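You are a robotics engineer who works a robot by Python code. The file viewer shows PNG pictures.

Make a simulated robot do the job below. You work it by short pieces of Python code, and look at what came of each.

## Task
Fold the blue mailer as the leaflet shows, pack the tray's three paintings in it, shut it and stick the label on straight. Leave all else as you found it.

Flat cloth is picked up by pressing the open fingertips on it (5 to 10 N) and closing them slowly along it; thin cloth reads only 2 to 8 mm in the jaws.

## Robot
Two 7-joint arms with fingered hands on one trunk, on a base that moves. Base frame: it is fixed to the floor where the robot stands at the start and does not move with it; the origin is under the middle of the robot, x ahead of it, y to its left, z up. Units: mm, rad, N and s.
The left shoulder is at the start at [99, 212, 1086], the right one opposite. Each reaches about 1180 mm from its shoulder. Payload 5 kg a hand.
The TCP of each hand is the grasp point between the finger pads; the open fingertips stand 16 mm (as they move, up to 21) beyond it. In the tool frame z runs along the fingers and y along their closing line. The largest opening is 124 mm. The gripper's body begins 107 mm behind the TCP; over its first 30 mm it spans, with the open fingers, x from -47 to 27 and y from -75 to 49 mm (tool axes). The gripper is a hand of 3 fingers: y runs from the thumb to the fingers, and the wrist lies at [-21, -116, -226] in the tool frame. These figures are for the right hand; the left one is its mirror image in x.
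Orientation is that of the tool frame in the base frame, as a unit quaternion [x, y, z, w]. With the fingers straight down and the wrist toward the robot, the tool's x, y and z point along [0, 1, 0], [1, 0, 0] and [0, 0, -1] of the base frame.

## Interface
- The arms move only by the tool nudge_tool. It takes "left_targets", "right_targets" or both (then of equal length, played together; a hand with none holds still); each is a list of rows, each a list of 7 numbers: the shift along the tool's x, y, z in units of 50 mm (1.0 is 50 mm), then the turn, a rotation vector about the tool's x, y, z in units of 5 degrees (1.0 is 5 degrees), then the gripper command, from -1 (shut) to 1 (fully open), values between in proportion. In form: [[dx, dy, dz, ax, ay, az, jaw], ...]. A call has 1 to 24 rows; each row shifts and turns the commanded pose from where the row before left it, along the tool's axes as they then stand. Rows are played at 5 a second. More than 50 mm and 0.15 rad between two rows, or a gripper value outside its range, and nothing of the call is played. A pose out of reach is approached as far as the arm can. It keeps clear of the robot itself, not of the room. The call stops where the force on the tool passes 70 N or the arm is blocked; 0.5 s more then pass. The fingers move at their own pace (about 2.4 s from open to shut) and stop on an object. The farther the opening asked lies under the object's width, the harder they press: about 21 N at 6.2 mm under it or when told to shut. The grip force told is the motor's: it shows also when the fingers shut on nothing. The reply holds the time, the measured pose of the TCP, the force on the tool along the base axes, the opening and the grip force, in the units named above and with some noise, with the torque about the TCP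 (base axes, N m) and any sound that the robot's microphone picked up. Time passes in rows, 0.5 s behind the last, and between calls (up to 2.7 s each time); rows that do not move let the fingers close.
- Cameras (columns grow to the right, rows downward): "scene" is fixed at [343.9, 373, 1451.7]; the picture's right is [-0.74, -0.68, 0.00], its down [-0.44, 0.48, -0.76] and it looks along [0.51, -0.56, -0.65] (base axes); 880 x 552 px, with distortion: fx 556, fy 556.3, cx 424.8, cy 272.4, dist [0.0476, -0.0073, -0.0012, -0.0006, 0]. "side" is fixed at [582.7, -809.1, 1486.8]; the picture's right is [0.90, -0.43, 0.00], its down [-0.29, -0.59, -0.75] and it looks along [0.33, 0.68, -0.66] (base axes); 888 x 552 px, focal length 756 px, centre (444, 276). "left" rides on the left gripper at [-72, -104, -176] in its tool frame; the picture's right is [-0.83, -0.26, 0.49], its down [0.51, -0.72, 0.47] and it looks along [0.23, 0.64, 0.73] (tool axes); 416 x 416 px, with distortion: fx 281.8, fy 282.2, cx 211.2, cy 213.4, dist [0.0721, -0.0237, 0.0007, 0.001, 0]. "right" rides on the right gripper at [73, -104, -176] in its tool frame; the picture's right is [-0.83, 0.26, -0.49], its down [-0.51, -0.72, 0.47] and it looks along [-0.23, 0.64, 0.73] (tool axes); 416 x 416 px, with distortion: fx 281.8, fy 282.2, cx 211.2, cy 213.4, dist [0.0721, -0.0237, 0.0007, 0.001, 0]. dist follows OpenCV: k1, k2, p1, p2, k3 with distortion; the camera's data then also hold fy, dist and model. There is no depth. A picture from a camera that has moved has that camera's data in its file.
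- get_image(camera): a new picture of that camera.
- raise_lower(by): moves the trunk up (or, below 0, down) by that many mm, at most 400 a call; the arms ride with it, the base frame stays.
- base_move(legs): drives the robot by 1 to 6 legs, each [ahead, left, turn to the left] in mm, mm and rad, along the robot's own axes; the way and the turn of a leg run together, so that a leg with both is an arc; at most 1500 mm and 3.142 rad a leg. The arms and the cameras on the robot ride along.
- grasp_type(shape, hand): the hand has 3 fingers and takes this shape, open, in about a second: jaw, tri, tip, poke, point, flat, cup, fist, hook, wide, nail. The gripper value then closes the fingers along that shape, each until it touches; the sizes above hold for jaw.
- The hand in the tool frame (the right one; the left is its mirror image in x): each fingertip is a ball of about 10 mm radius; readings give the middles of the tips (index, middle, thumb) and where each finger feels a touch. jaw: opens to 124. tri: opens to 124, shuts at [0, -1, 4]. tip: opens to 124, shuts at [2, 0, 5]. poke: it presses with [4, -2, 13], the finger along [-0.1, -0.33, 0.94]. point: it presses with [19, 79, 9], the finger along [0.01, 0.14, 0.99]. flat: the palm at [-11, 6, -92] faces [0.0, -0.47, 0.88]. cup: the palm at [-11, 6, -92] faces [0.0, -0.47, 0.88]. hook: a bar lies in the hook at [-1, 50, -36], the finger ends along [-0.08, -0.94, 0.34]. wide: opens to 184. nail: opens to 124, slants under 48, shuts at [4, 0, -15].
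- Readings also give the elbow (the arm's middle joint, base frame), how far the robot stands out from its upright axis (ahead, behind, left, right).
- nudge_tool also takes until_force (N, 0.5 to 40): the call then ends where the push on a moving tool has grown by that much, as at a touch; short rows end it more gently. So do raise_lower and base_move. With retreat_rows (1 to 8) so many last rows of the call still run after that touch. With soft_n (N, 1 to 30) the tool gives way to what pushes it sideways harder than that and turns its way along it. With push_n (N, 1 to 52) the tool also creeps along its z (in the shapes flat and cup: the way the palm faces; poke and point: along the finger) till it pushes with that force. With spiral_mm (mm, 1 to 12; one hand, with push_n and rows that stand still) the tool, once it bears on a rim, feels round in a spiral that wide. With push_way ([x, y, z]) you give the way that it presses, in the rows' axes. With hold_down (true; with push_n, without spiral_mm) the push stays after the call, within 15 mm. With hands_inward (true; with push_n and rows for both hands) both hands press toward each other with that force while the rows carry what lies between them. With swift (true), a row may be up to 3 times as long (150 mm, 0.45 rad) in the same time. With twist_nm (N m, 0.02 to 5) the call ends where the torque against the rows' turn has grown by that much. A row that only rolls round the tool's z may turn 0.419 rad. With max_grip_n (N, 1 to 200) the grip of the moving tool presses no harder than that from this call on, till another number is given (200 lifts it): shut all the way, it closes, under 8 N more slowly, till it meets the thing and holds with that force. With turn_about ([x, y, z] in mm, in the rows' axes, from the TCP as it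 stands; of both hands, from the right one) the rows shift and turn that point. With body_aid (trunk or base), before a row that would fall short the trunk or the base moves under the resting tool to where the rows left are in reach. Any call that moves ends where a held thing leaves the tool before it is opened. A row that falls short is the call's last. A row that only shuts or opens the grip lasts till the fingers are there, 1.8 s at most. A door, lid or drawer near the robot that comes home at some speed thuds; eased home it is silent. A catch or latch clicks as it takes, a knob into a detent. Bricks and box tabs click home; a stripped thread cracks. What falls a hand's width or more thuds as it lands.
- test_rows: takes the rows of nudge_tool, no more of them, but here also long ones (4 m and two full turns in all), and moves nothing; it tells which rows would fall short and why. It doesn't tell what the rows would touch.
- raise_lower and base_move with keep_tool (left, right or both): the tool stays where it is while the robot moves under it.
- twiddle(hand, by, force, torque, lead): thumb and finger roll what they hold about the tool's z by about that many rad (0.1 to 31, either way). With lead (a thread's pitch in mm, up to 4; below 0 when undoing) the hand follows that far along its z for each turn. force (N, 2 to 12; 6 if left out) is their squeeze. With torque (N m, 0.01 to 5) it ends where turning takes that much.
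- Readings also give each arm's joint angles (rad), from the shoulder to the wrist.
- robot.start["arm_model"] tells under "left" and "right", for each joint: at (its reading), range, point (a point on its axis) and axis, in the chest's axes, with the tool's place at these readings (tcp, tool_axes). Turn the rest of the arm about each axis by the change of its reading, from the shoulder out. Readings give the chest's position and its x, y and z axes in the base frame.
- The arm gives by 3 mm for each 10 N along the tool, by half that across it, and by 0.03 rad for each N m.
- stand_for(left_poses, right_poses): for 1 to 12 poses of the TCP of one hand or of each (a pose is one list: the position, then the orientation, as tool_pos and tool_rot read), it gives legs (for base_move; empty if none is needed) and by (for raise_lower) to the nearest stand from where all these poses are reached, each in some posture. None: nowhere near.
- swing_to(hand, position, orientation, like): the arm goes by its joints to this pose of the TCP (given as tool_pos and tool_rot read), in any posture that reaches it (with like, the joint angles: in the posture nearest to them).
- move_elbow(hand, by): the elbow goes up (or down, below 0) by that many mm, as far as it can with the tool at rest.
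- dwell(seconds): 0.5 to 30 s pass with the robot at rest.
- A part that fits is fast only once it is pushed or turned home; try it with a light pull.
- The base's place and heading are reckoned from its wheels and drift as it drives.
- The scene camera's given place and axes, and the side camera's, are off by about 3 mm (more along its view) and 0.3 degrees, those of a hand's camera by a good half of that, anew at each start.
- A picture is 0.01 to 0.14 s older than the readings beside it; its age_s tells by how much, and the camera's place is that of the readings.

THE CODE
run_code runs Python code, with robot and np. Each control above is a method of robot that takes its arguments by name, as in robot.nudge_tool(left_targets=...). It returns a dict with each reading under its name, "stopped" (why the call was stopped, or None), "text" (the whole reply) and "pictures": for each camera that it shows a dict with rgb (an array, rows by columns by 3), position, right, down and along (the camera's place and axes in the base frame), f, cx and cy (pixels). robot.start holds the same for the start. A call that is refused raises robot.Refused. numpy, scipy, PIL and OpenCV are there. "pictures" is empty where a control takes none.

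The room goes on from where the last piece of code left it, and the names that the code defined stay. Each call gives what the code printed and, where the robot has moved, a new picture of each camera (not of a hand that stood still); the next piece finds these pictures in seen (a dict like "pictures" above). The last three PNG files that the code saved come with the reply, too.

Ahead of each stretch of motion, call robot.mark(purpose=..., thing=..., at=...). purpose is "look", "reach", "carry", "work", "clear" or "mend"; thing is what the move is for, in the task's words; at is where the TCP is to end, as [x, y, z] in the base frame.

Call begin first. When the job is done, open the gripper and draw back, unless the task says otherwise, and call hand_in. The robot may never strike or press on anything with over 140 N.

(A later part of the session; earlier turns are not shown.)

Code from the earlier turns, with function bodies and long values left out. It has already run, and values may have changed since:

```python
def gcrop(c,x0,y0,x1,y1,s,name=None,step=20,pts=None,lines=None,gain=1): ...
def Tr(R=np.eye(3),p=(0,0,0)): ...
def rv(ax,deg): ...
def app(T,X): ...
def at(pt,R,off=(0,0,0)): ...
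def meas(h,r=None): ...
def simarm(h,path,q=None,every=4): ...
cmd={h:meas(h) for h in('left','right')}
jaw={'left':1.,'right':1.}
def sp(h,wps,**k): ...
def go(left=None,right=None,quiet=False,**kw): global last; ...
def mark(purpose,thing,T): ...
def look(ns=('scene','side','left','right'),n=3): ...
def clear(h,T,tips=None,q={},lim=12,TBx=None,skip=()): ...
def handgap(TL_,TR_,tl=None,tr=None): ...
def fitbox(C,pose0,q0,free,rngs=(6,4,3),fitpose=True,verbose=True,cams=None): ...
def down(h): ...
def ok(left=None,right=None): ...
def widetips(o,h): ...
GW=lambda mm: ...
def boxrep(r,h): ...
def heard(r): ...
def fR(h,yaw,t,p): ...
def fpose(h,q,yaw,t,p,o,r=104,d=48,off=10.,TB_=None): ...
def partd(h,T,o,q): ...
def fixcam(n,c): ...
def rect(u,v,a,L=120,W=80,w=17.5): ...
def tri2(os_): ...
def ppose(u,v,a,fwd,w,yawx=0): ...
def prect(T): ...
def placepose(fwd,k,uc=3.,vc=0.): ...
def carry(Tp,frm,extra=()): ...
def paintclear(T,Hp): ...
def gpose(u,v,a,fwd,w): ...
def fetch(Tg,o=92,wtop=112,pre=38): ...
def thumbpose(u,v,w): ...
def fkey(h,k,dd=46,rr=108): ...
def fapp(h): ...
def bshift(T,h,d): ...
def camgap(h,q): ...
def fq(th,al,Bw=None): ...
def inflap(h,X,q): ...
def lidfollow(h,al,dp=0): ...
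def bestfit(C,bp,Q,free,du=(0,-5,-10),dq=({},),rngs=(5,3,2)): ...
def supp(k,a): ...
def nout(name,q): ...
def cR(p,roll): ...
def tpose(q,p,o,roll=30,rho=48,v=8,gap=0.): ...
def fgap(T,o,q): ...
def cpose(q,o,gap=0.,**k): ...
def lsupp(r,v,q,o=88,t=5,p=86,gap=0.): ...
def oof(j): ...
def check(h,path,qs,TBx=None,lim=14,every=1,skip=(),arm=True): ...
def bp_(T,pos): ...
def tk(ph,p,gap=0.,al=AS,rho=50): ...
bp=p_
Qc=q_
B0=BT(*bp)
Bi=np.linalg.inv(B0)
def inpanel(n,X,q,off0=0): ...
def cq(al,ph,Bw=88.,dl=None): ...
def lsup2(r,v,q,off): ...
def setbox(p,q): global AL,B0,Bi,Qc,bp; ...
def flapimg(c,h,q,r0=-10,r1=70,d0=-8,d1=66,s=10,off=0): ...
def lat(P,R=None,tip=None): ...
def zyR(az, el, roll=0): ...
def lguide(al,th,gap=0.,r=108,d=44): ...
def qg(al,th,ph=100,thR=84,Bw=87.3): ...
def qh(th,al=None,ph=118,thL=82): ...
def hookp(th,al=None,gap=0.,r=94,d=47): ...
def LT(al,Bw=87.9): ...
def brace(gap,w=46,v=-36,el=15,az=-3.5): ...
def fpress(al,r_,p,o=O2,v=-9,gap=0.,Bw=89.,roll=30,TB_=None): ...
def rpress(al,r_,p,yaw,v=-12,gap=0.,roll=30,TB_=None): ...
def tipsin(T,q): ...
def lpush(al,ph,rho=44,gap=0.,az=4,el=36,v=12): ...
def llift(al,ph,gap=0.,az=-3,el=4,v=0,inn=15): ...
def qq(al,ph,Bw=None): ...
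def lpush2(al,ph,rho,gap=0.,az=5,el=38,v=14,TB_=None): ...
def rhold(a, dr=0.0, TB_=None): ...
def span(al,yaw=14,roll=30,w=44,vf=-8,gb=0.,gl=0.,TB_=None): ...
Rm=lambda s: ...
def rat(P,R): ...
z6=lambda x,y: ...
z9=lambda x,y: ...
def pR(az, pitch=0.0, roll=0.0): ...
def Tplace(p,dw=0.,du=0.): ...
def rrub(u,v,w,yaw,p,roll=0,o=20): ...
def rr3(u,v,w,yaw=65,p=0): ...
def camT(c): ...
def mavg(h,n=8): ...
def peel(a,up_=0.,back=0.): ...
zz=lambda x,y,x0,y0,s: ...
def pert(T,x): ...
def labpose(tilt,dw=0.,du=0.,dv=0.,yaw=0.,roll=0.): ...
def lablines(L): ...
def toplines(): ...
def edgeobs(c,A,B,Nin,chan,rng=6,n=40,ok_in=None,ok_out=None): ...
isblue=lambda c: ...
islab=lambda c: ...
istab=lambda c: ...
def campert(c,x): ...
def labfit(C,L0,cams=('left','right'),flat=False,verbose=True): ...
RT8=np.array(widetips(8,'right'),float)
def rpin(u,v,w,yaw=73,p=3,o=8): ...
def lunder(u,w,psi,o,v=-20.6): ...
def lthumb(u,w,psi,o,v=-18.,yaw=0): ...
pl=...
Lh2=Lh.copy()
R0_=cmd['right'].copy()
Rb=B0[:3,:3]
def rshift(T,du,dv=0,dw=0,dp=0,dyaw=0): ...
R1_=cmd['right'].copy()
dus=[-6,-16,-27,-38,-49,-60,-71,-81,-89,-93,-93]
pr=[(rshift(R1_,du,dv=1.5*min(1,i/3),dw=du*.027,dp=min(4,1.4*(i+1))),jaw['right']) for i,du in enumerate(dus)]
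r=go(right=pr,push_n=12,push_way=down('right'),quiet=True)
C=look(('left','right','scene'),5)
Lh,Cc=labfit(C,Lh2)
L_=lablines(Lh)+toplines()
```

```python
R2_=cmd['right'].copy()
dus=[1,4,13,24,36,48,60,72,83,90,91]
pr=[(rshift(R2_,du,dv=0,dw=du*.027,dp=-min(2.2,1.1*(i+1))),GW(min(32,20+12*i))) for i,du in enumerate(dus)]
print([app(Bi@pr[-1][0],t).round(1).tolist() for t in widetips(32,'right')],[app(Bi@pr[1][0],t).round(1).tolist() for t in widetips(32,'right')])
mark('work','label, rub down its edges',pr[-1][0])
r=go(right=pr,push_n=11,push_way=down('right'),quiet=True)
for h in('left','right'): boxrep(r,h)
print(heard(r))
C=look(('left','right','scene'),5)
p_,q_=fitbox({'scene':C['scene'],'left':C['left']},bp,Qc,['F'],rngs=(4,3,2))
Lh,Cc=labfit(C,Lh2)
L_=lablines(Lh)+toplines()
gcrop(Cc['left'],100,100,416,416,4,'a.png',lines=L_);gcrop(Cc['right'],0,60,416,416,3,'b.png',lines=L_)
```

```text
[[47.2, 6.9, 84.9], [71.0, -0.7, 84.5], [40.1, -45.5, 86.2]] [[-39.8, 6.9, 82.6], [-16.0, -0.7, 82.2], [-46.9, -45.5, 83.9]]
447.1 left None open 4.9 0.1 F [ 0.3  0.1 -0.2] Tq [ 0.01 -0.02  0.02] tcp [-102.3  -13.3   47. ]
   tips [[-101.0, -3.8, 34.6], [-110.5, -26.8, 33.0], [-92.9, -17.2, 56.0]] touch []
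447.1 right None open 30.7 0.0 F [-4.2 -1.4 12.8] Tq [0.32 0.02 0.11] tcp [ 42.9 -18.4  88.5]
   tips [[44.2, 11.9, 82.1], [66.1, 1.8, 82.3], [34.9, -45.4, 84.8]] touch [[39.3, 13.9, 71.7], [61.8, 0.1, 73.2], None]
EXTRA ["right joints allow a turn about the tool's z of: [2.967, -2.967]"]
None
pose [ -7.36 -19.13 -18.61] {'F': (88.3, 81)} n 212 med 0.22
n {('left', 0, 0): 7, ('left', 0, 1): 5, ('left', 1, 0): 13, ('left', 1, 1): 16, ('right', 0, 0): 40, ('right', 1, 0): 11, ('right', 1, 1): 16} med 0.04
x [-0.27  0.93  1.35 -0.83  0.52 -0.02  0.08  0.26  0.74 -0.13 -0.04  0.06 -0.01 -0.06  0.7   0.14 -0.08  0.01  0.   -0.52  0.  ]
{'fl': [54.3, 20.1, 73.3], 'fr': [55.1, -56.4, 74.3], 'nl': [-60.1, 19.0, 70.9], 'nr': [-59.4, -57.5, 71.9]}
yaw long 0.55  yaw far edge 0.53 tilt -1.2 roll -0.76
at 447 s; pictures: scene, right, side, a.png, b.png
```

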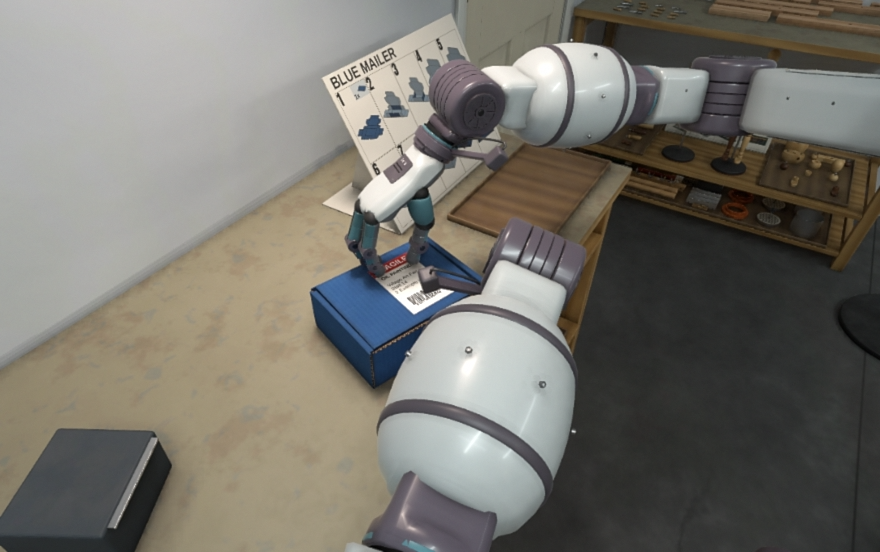

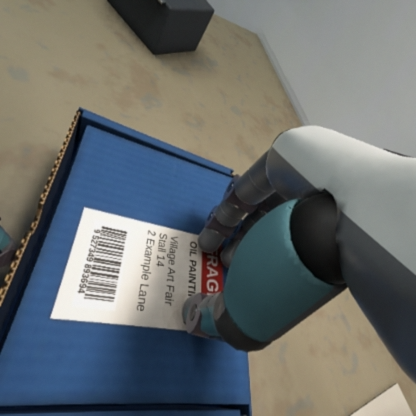

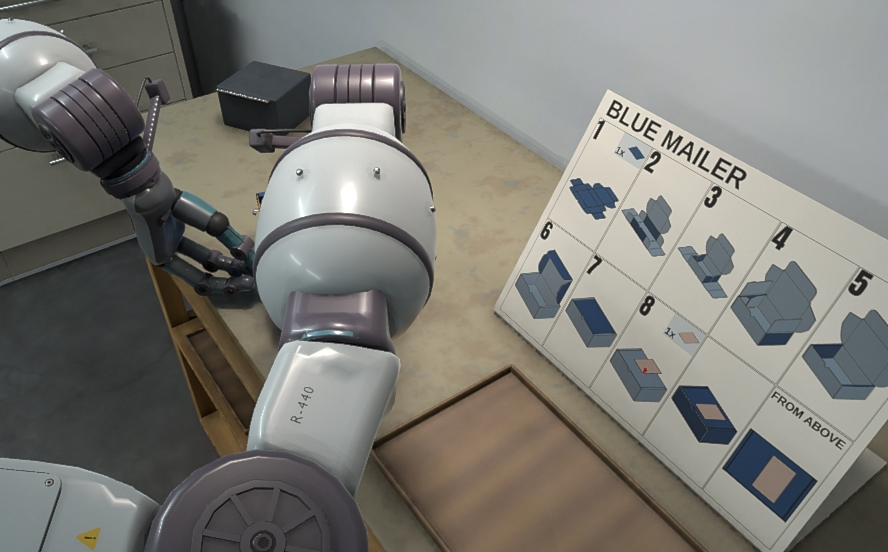

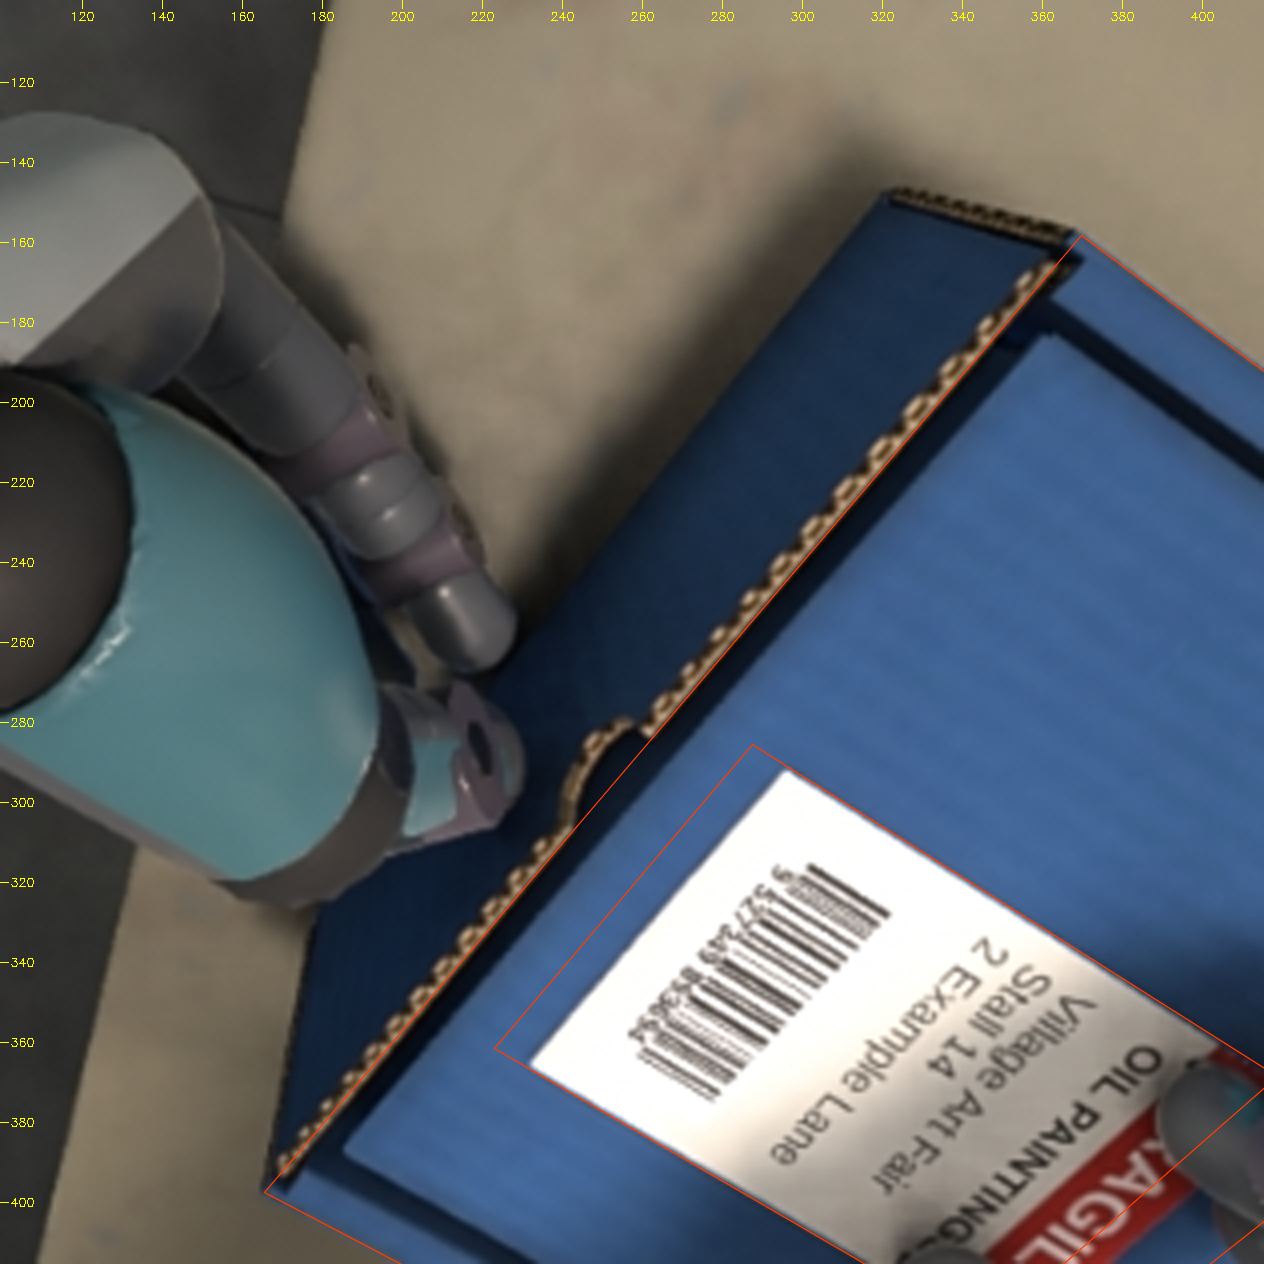

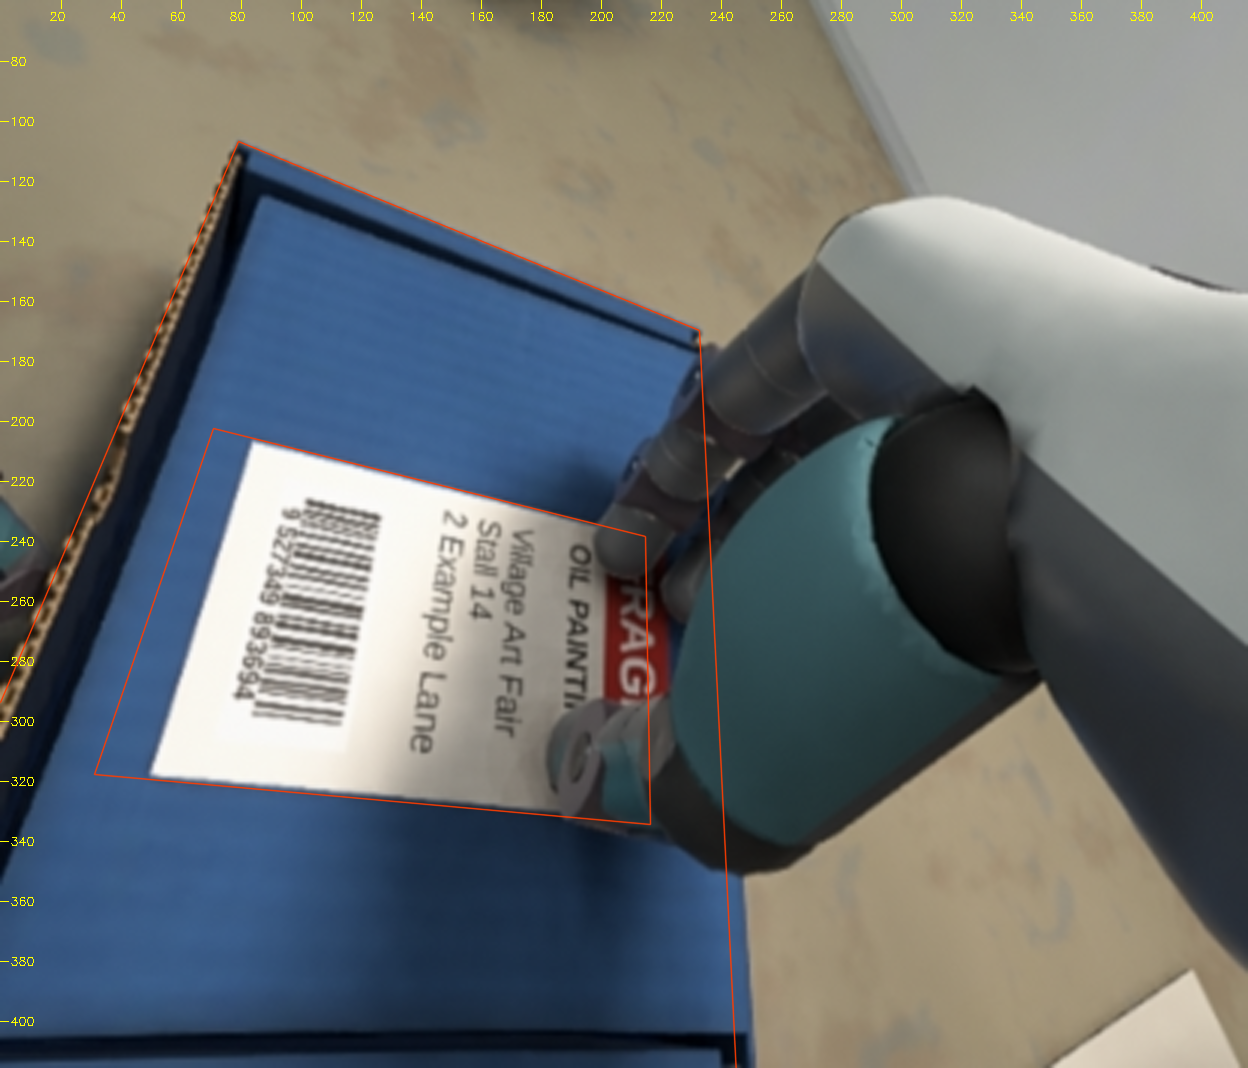

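```python
R3_=cmd['right'].copy()
dus=[0,-4,-13,-24,-36,-48,-60,-71,-80,-85,-85]
pr=[(rshift(R3_,du,dv=1.,dw=du*.027+1.2*min(1,(i+1)/2),dp=-min(4,2*(i+1))),jaw['right']) for i,du in enumerate(dus)]
print([app(Bi@pr[-1][0],t).round(1).tolist() for t in widetips(32,'right')],handgap(cmd['left'],pr[-1][0],widetips(5,'left'),widetips(32,'right')))
mark('mend','lid drawn home, label rubbed down',pr[-1][0])
r=go(right=pr,push_n=13,push_way=down('right'),quiet=True)
for h in('left','right'): boxrep(r,h)
print(heard(r))
C=look(('left','right','scene'),5)
p_,q_=fitbox({'scene':C['scene'],'left':C['left']},bp,Qc,['F','B'],rngs=(4,3,2))
L_=lablines(Lh2)+toplines()
gcrop(C['left'],100,100,416,416,4,'a.png',lines=L_);gcrop(C['right'],0,60,416,416,3,'b.png',lines=L_)
```

```text
[[-43.2, 10.0, 84.7], [-19.2, 2.8, 84.2], [-49.6, -42.3, 82.6]] ('t3', 't3', 33)
449.6 left None open 4.9 0.0 F [ 0.  -0.1 -0.3] Tq [-0.03  0.01  0.  ] tcp [-100.   -13.1   46.8]
   tips [[-98.8, -3.5, 34.4], [-108.2, -26.5, 32.8], [-90.5, -16.9, 55.8]] touch []
449.6 right None open 30.6 0.0 F [ 4.2  0.9 13.8] Tq [-0.38  0.1   0.06] tcp [-37.6 -18.6  88.3]
   tips [[-37.0, 9.1, 84.8], [-15.3, 2.7, 84.8], [-46.9, -44.0, 83.3]] touch [None, None, [-51.2, -46.2, 70.0]]
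EXTRA ["right joints allow a turn about the tool's z of: [0.698, -3.316]"]
None
pose [ -7.23 -19.25 -18.48] {'F': (88.4, 71), 'B': (91.1, 16)} n 222 med 0.23
at 450 s; pictures: scene, right, side, a.png, b.png
```

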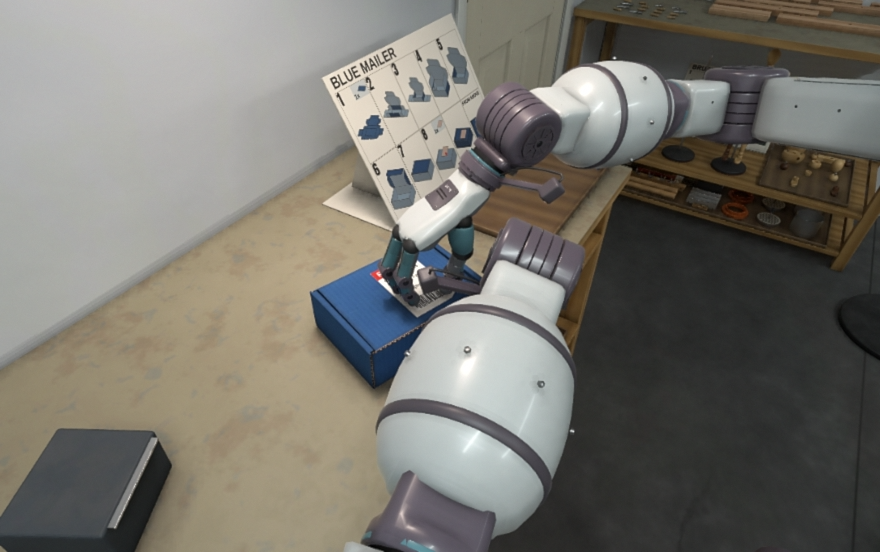

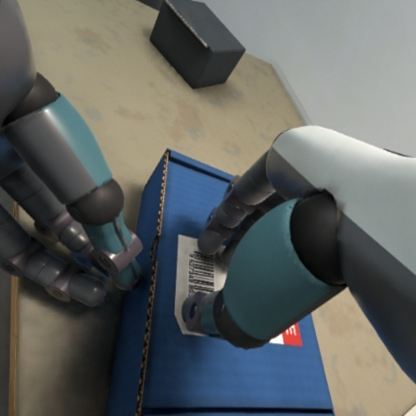

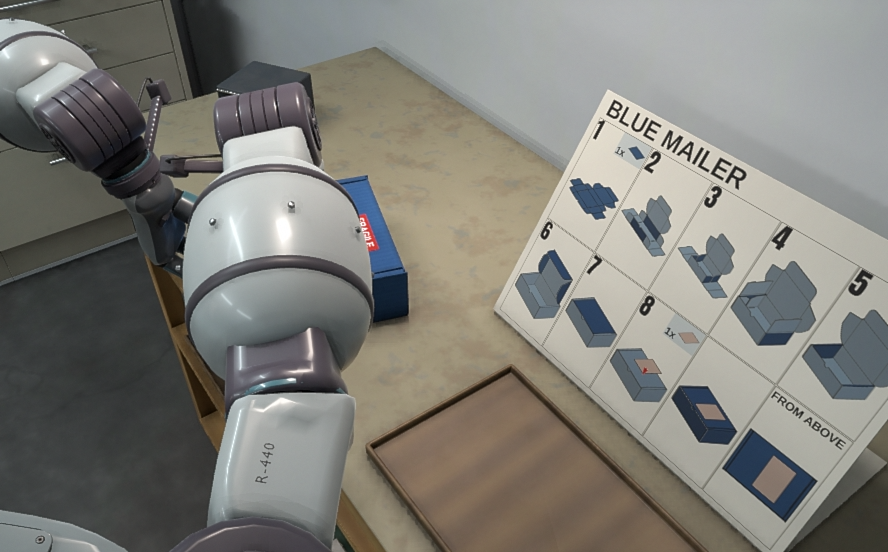

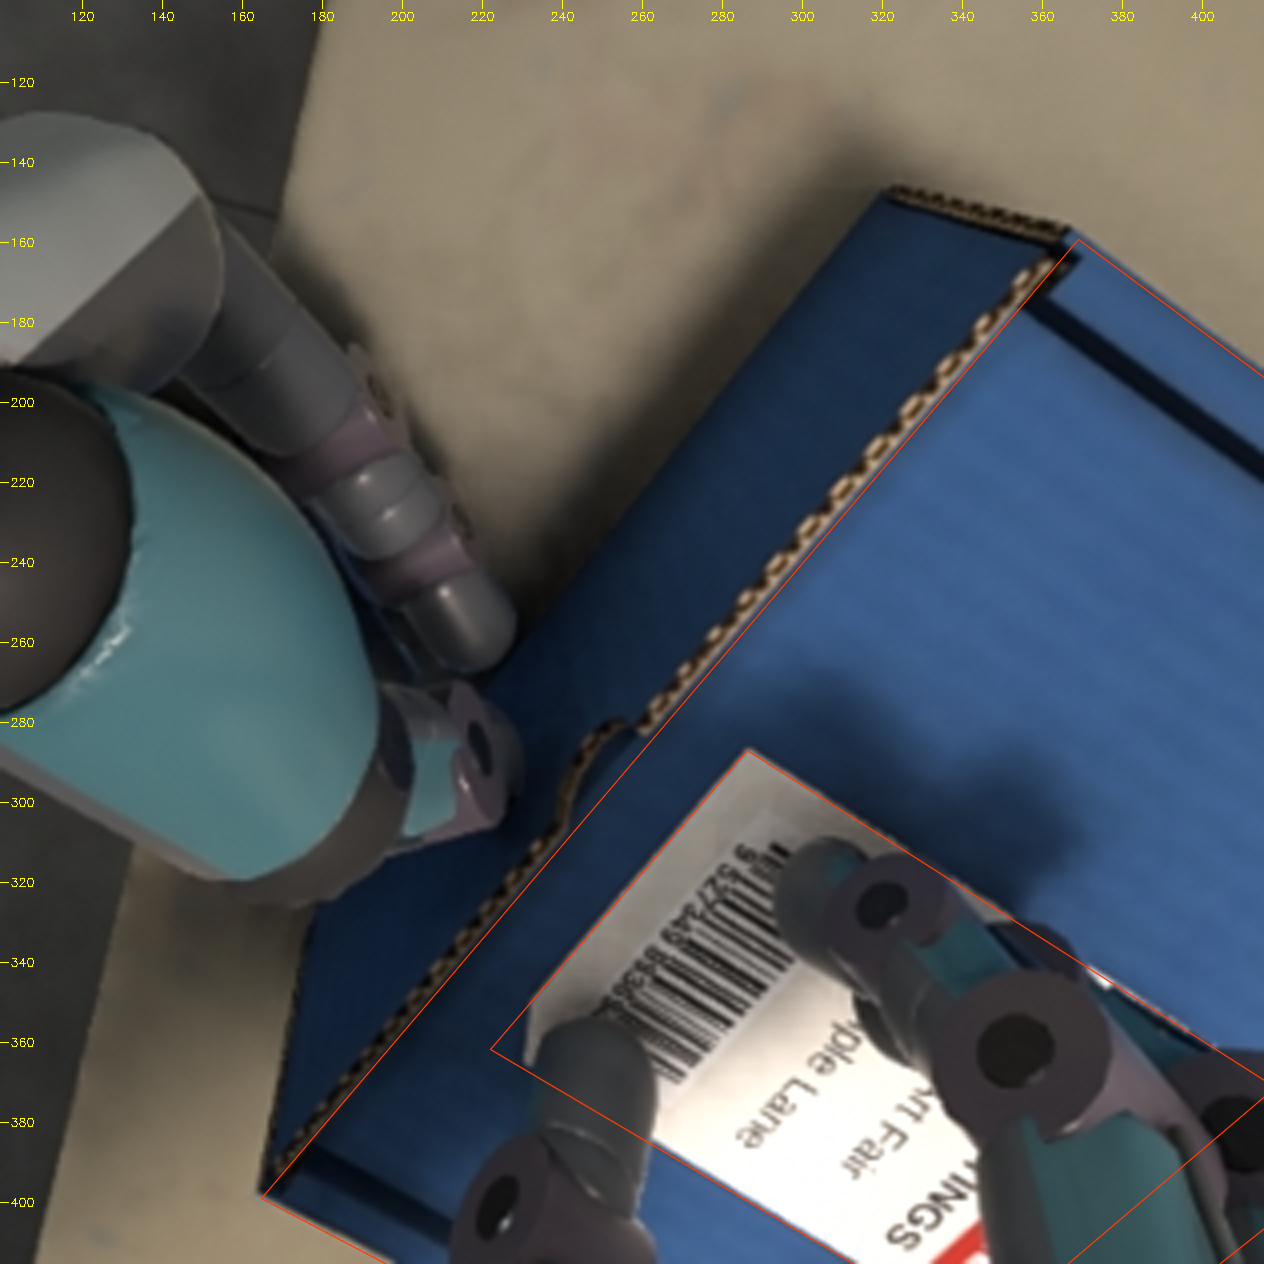

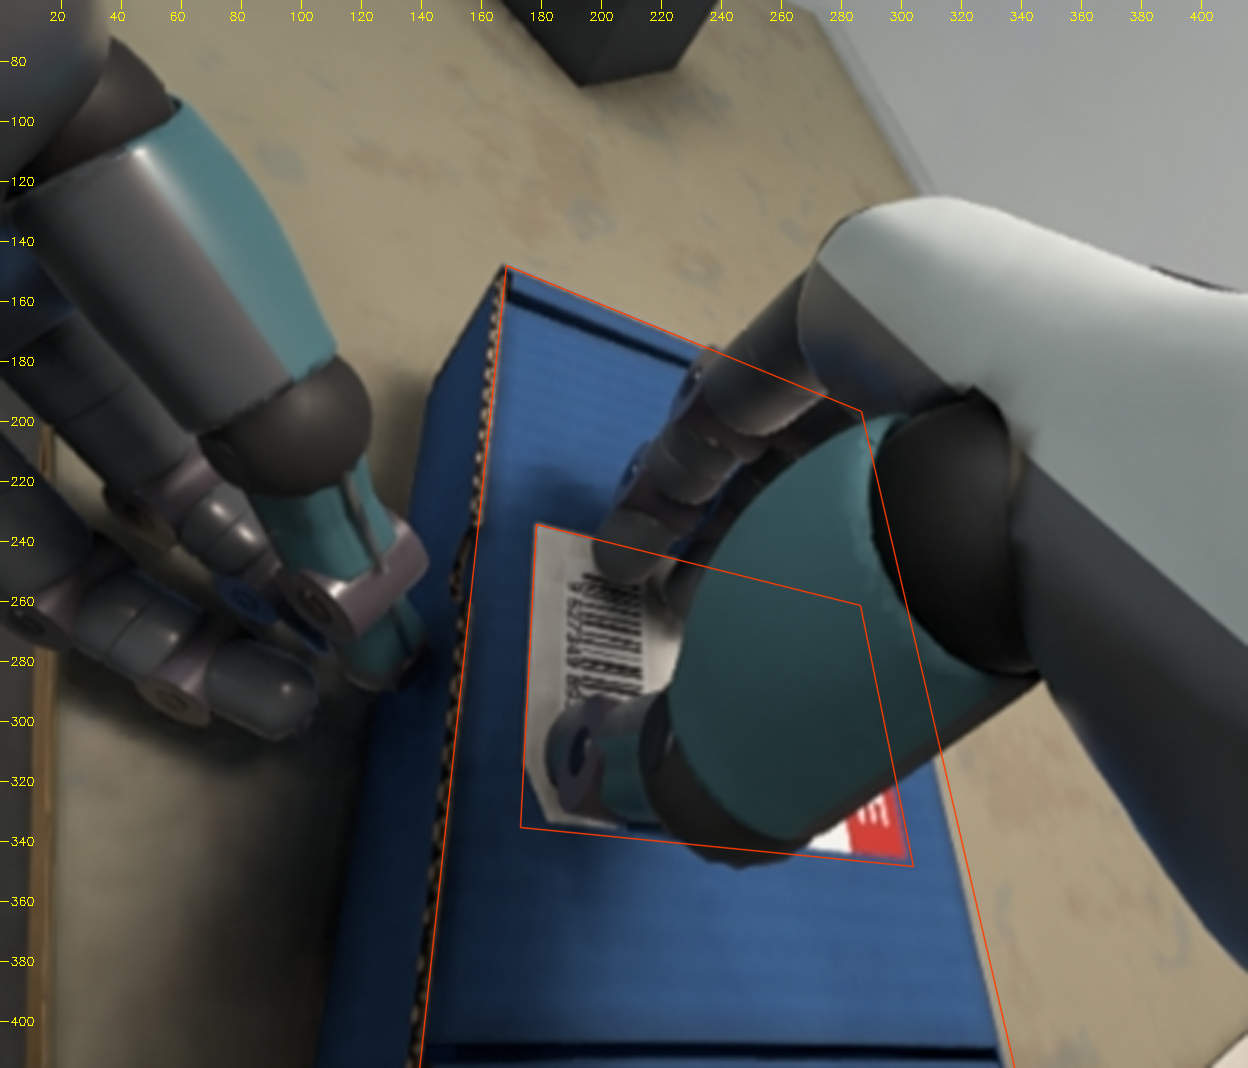

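```python
Rr=cmd['right'];Ll=cmd['left']
pr=sp('right',[(Tr(Rr[:3,:3],Rr[:3,3]+Rb@[-1,0,22]),jaw['right']),(Tr(rv((0,0,1),-4)@Rr[:3,:3],Rr[:3,3]+[-12,-45,75]),GW(60)),(Tr(rv((0,0,1),-14)@Rr[:3,:3],Rr[:3,3]+[-85,-190,125]),GW(124))],step=26,n=13)
pl=sp('left',[(Tr(Ll[:3,:3],Ll[:3,3]+Rb@[-16,6,8]),jaw['left']),(Tr(rv((0,0,1),6)@Ll[:3,:3],Ll[:3,3]+[-48,70,50]),GW(40)),(Tr(rv((0,0,1),18)@Ll[:3,:3],Ll[:3,3]+[-70,215,105]),GW(124))],step=26,n=13)
check('left',pl,Qc,every=2,lim=20);check('right',pr,Qc,every=2,lim=20)
print([handgap(a,b,widetips(oof(i),'left'),widetips(oof(j),'right'))[2] for (a,i),(b,j) in zip(pl,pr)])
print(ok(pl,pr),pl[-1][0][:3,3].round(),pr[-1][0][:3,3].round())
```

```text
l 0 [-111.   -9.   51.] o5 {'F': ('t3', 12.3), 'lid': ('t3', 17.1), 'tuck': ('t3', 15.3)} cam 43.0 {}  [ 1.6  0.8 -1.3  2.2  1.  -1.4 -2.5]
l 2 [-143.   11.   73.] o20 {} cam 41.6 {}  [ 1.7  0.8 -1.3  2.3  1.  -1.5 -2.4]
l 4 [-168.   39.   96.] o39 {} cam 40.3 {}  [ 1.7  0.9 -1.3  2.4  1.1 -1.5 -2.4]
l 6 [-189.   71.  114.] o63 {} cam 39.6 {}  [ 1.7  1.  -1.3  2.4  1.1 -1.5 -2.3]
l 8 [-209.  107.  131.] o87 {} cam 39.5 {}  [ 1.7  1.1 -1.2  2.4  1.2 -1.5 -2.3]
l 10 [-227.  146.  145.] o110 {} cam 40.2 {}  [ 1.7  1.2 -1.2  2.5  1.2 -1.5 -2.4]
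l 12 [-235.  170.  151.] o124 {} cam 40.9 {}  [ 1.7  1.3 -1.2  2.5  1.2 -1.5 -2.4]
r 0 [-38. -18. 100.] o32 {'lid': ('t3', 12.5)} cam 45.3 {}  [ 1.7  0.7 -1.2  1.9  1.2 -1.1  0.2]
r 2 [-37. -35. 140.] o45 {} cam 45.3 {}  [ 1.7  0.7 -1.2  2.   1.2 -1.1  0.3]
r 4 [-35. -72. 167.] o63 {} cam 45.3 {}  [ 1.8  0.8 -1.1  2.   1.2 -1.2  0.3]
r 6 [ -37. -109.  187.] o80 {} cam 45.3 {}  [ 1.8  0.9 -1.1  2.1  1.3 -1.2  0.3]
r 8 [ -42. -151.  202.] o97 {} cam 45.3 {}  [ 1.8  1.  -1.1  2.1  1.3 -1.2  0.3]
r 10 [ -52. -198.  212.] o114 {} cam 45.3 {}  [ 1.8  1.1 -1.1  2.2  1.3 -1.2  0.4]
r 12 [ -58. -226.  213.] o124 {} cam 45.3 {}  [ 1.7  1.2 -1.   2.2  1.4 -1.2  0.4]
[50, 69, 84, 103, 123, 144, 169, 196, 227, 260, 297, 326, 340]
True [-177.  217.  152.] [-134. -214.  214.]
at 450 s; pictures: scene, side
```

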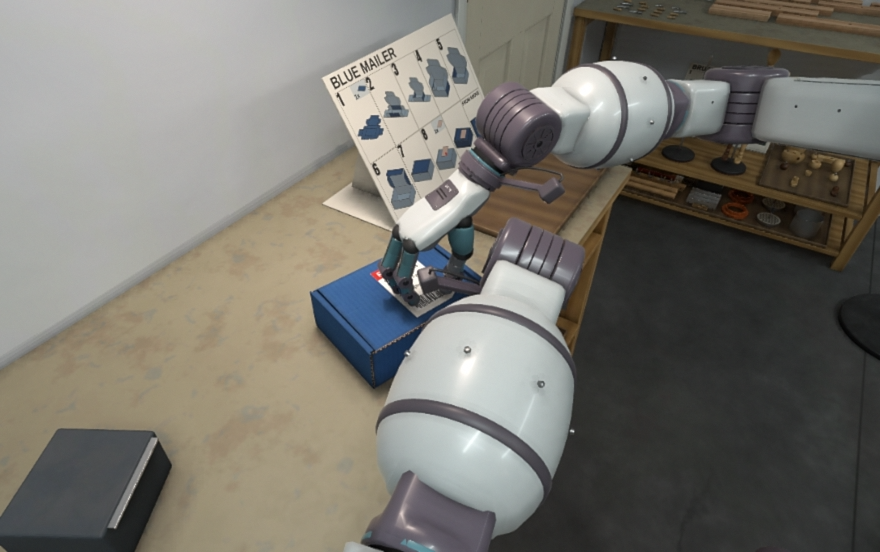

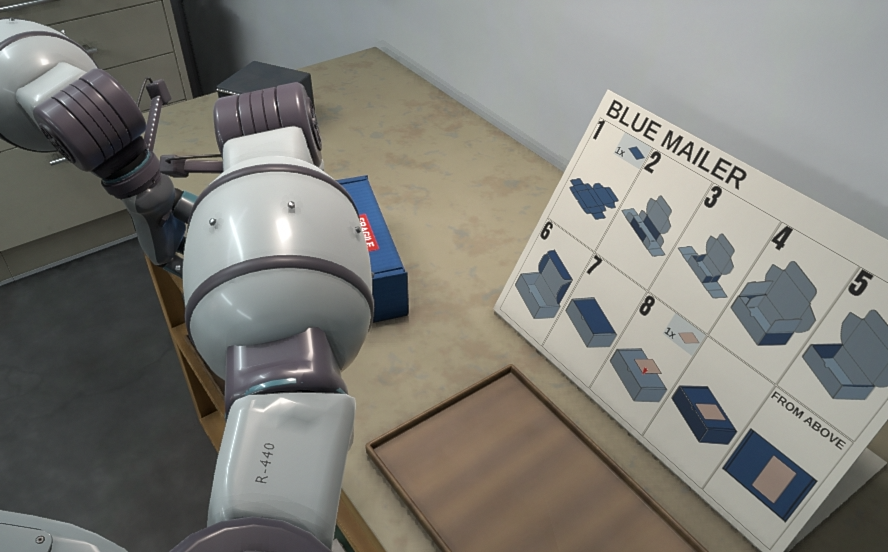

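```python
pr=sp('right',[(Tr(Rr[:3,:3],Rr[:3,3]+Rb@[-1,0,22]),jaw['right']),(Tr(rv((0,0,1),-4)@Rr[:3,:3],Rr[:3,3]+[-10,-40,72]),GW(60)),(Tr(rv((0,0,1),-14)@Rr[:3,:3],Rr[:3,3]+[-60,-165,120]),GW(124))],step=26,n=13)
pl=sp('left',[(Tr(Ll[:3,:3],Ll[:3,3]+Rb@[-16,6,8]),jaw['left']),(Tr(rv((0,0,1),8)@Ll[:3,:3],Ll[:3,3]+[-30,70,50]),GW(40)),(Tr(rv((0,0,1),26)@Ll[:3,:3],Ll[:3,3]+[-25,225,100]),GW(124))],step=26,n=13)
simarm('left',pl,every=12);simarm('right',pr,every=12)
bad=[(i,c) for i,(T,j) in enumerate(pl) if i>0 for c in [clear('left',T,widetips(oof(j),'left'),Qc,12,B0)] if c];print(bad)
if not bad and ok(pl,pr):
    mark('clear','finished mailer',pr[-1][0])
    r=go(left=pl,right=pr)
    C=look(n=6)
    p_,q_=fitbox(C,bp,{**Qc,'lid':90.5},['F','B'],rngs=(4,3,2))
    gcrop(C['scene'],295,220,505,395,6,'a.png',gain=1.2,step=10)
    gcrop(C['right'],0,0,416,416,3,'b.png');gcrop(C['side'],230,130,450,370,5,'c.png')
```

```text
left 0 [ 1.65  0.77 -1.35  2.22  1.01 -1.44 -2.47] err 0.000 elbow [-345.  493.  231.] wrist [-232.   66.  270.]
left 12 [ 1.71  1.18 -1.18  2.35  1.2  -1.51 -2.27] err 0.000 elbow [-477.  612.  313.] wrist [-262.  228.  366.]
right 0 [ 1.7   0.7  -1.21  1.93  1.17 -1.08  0.22] err 0.000 elbow [-317. -524.  244.] wrist [-108. -140.  319.]
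right 12 [ 1.76  1.07 -1.07  2.18  1.31 -1.18  0.38] err 0.000 elbow [-430. -645.  314.] wrist [-194. -288.  428.]
[]
t 452.7 stopped: None ["left joints allow a turn about the tool's z of: [1.222, -1.92]", "right joints allow a turn about the tool's z of: [2.443, -3.491]"]
  left tcp [-133.2  225.4  147.2] off [-1.  -1.3  0. ] 0.3deg F [ 1.   0.6 -0.3] open 59.8 0.0 elbow [-476.  613.  314.] q [1.698, 1.176, -1.176, 2.356, 1.192, -1.504, -2.278]
     tips [[-148.6, 240.0, 109.7], [-155.2, 216.2, 108.6], [-107.9, 215.8, 180.3]] {"left joints allow a turn about the tool's z of": [1.222, -1.92]}
  right tcp [-111.  -188.9  200.9] off [-1.7  0.5 -8.4] 0.3deg F [ 0.8 -1.2  0.1] open 93.9 0.1 elbow [-436. -647.  310.] q [1.726, 1.08, -1.059, 2.189, 1.29, -1.159, 0.375]
     tips [[-75.2, -146.3, 199.8], [-58.7, -164.5, 198.9], [-153.7, -225.3, 193.8]] {"right joints allow a turn about the tool's z of": [2.443, -3.491]}
pose [ -6.64 -19.8  -17.98] {'F': (88.3, 68), 'B': (90.7, 114)} n 404 med 0.26
at 454 s; pictures: scene, right, left, side, a.png, b.png, c.png
```

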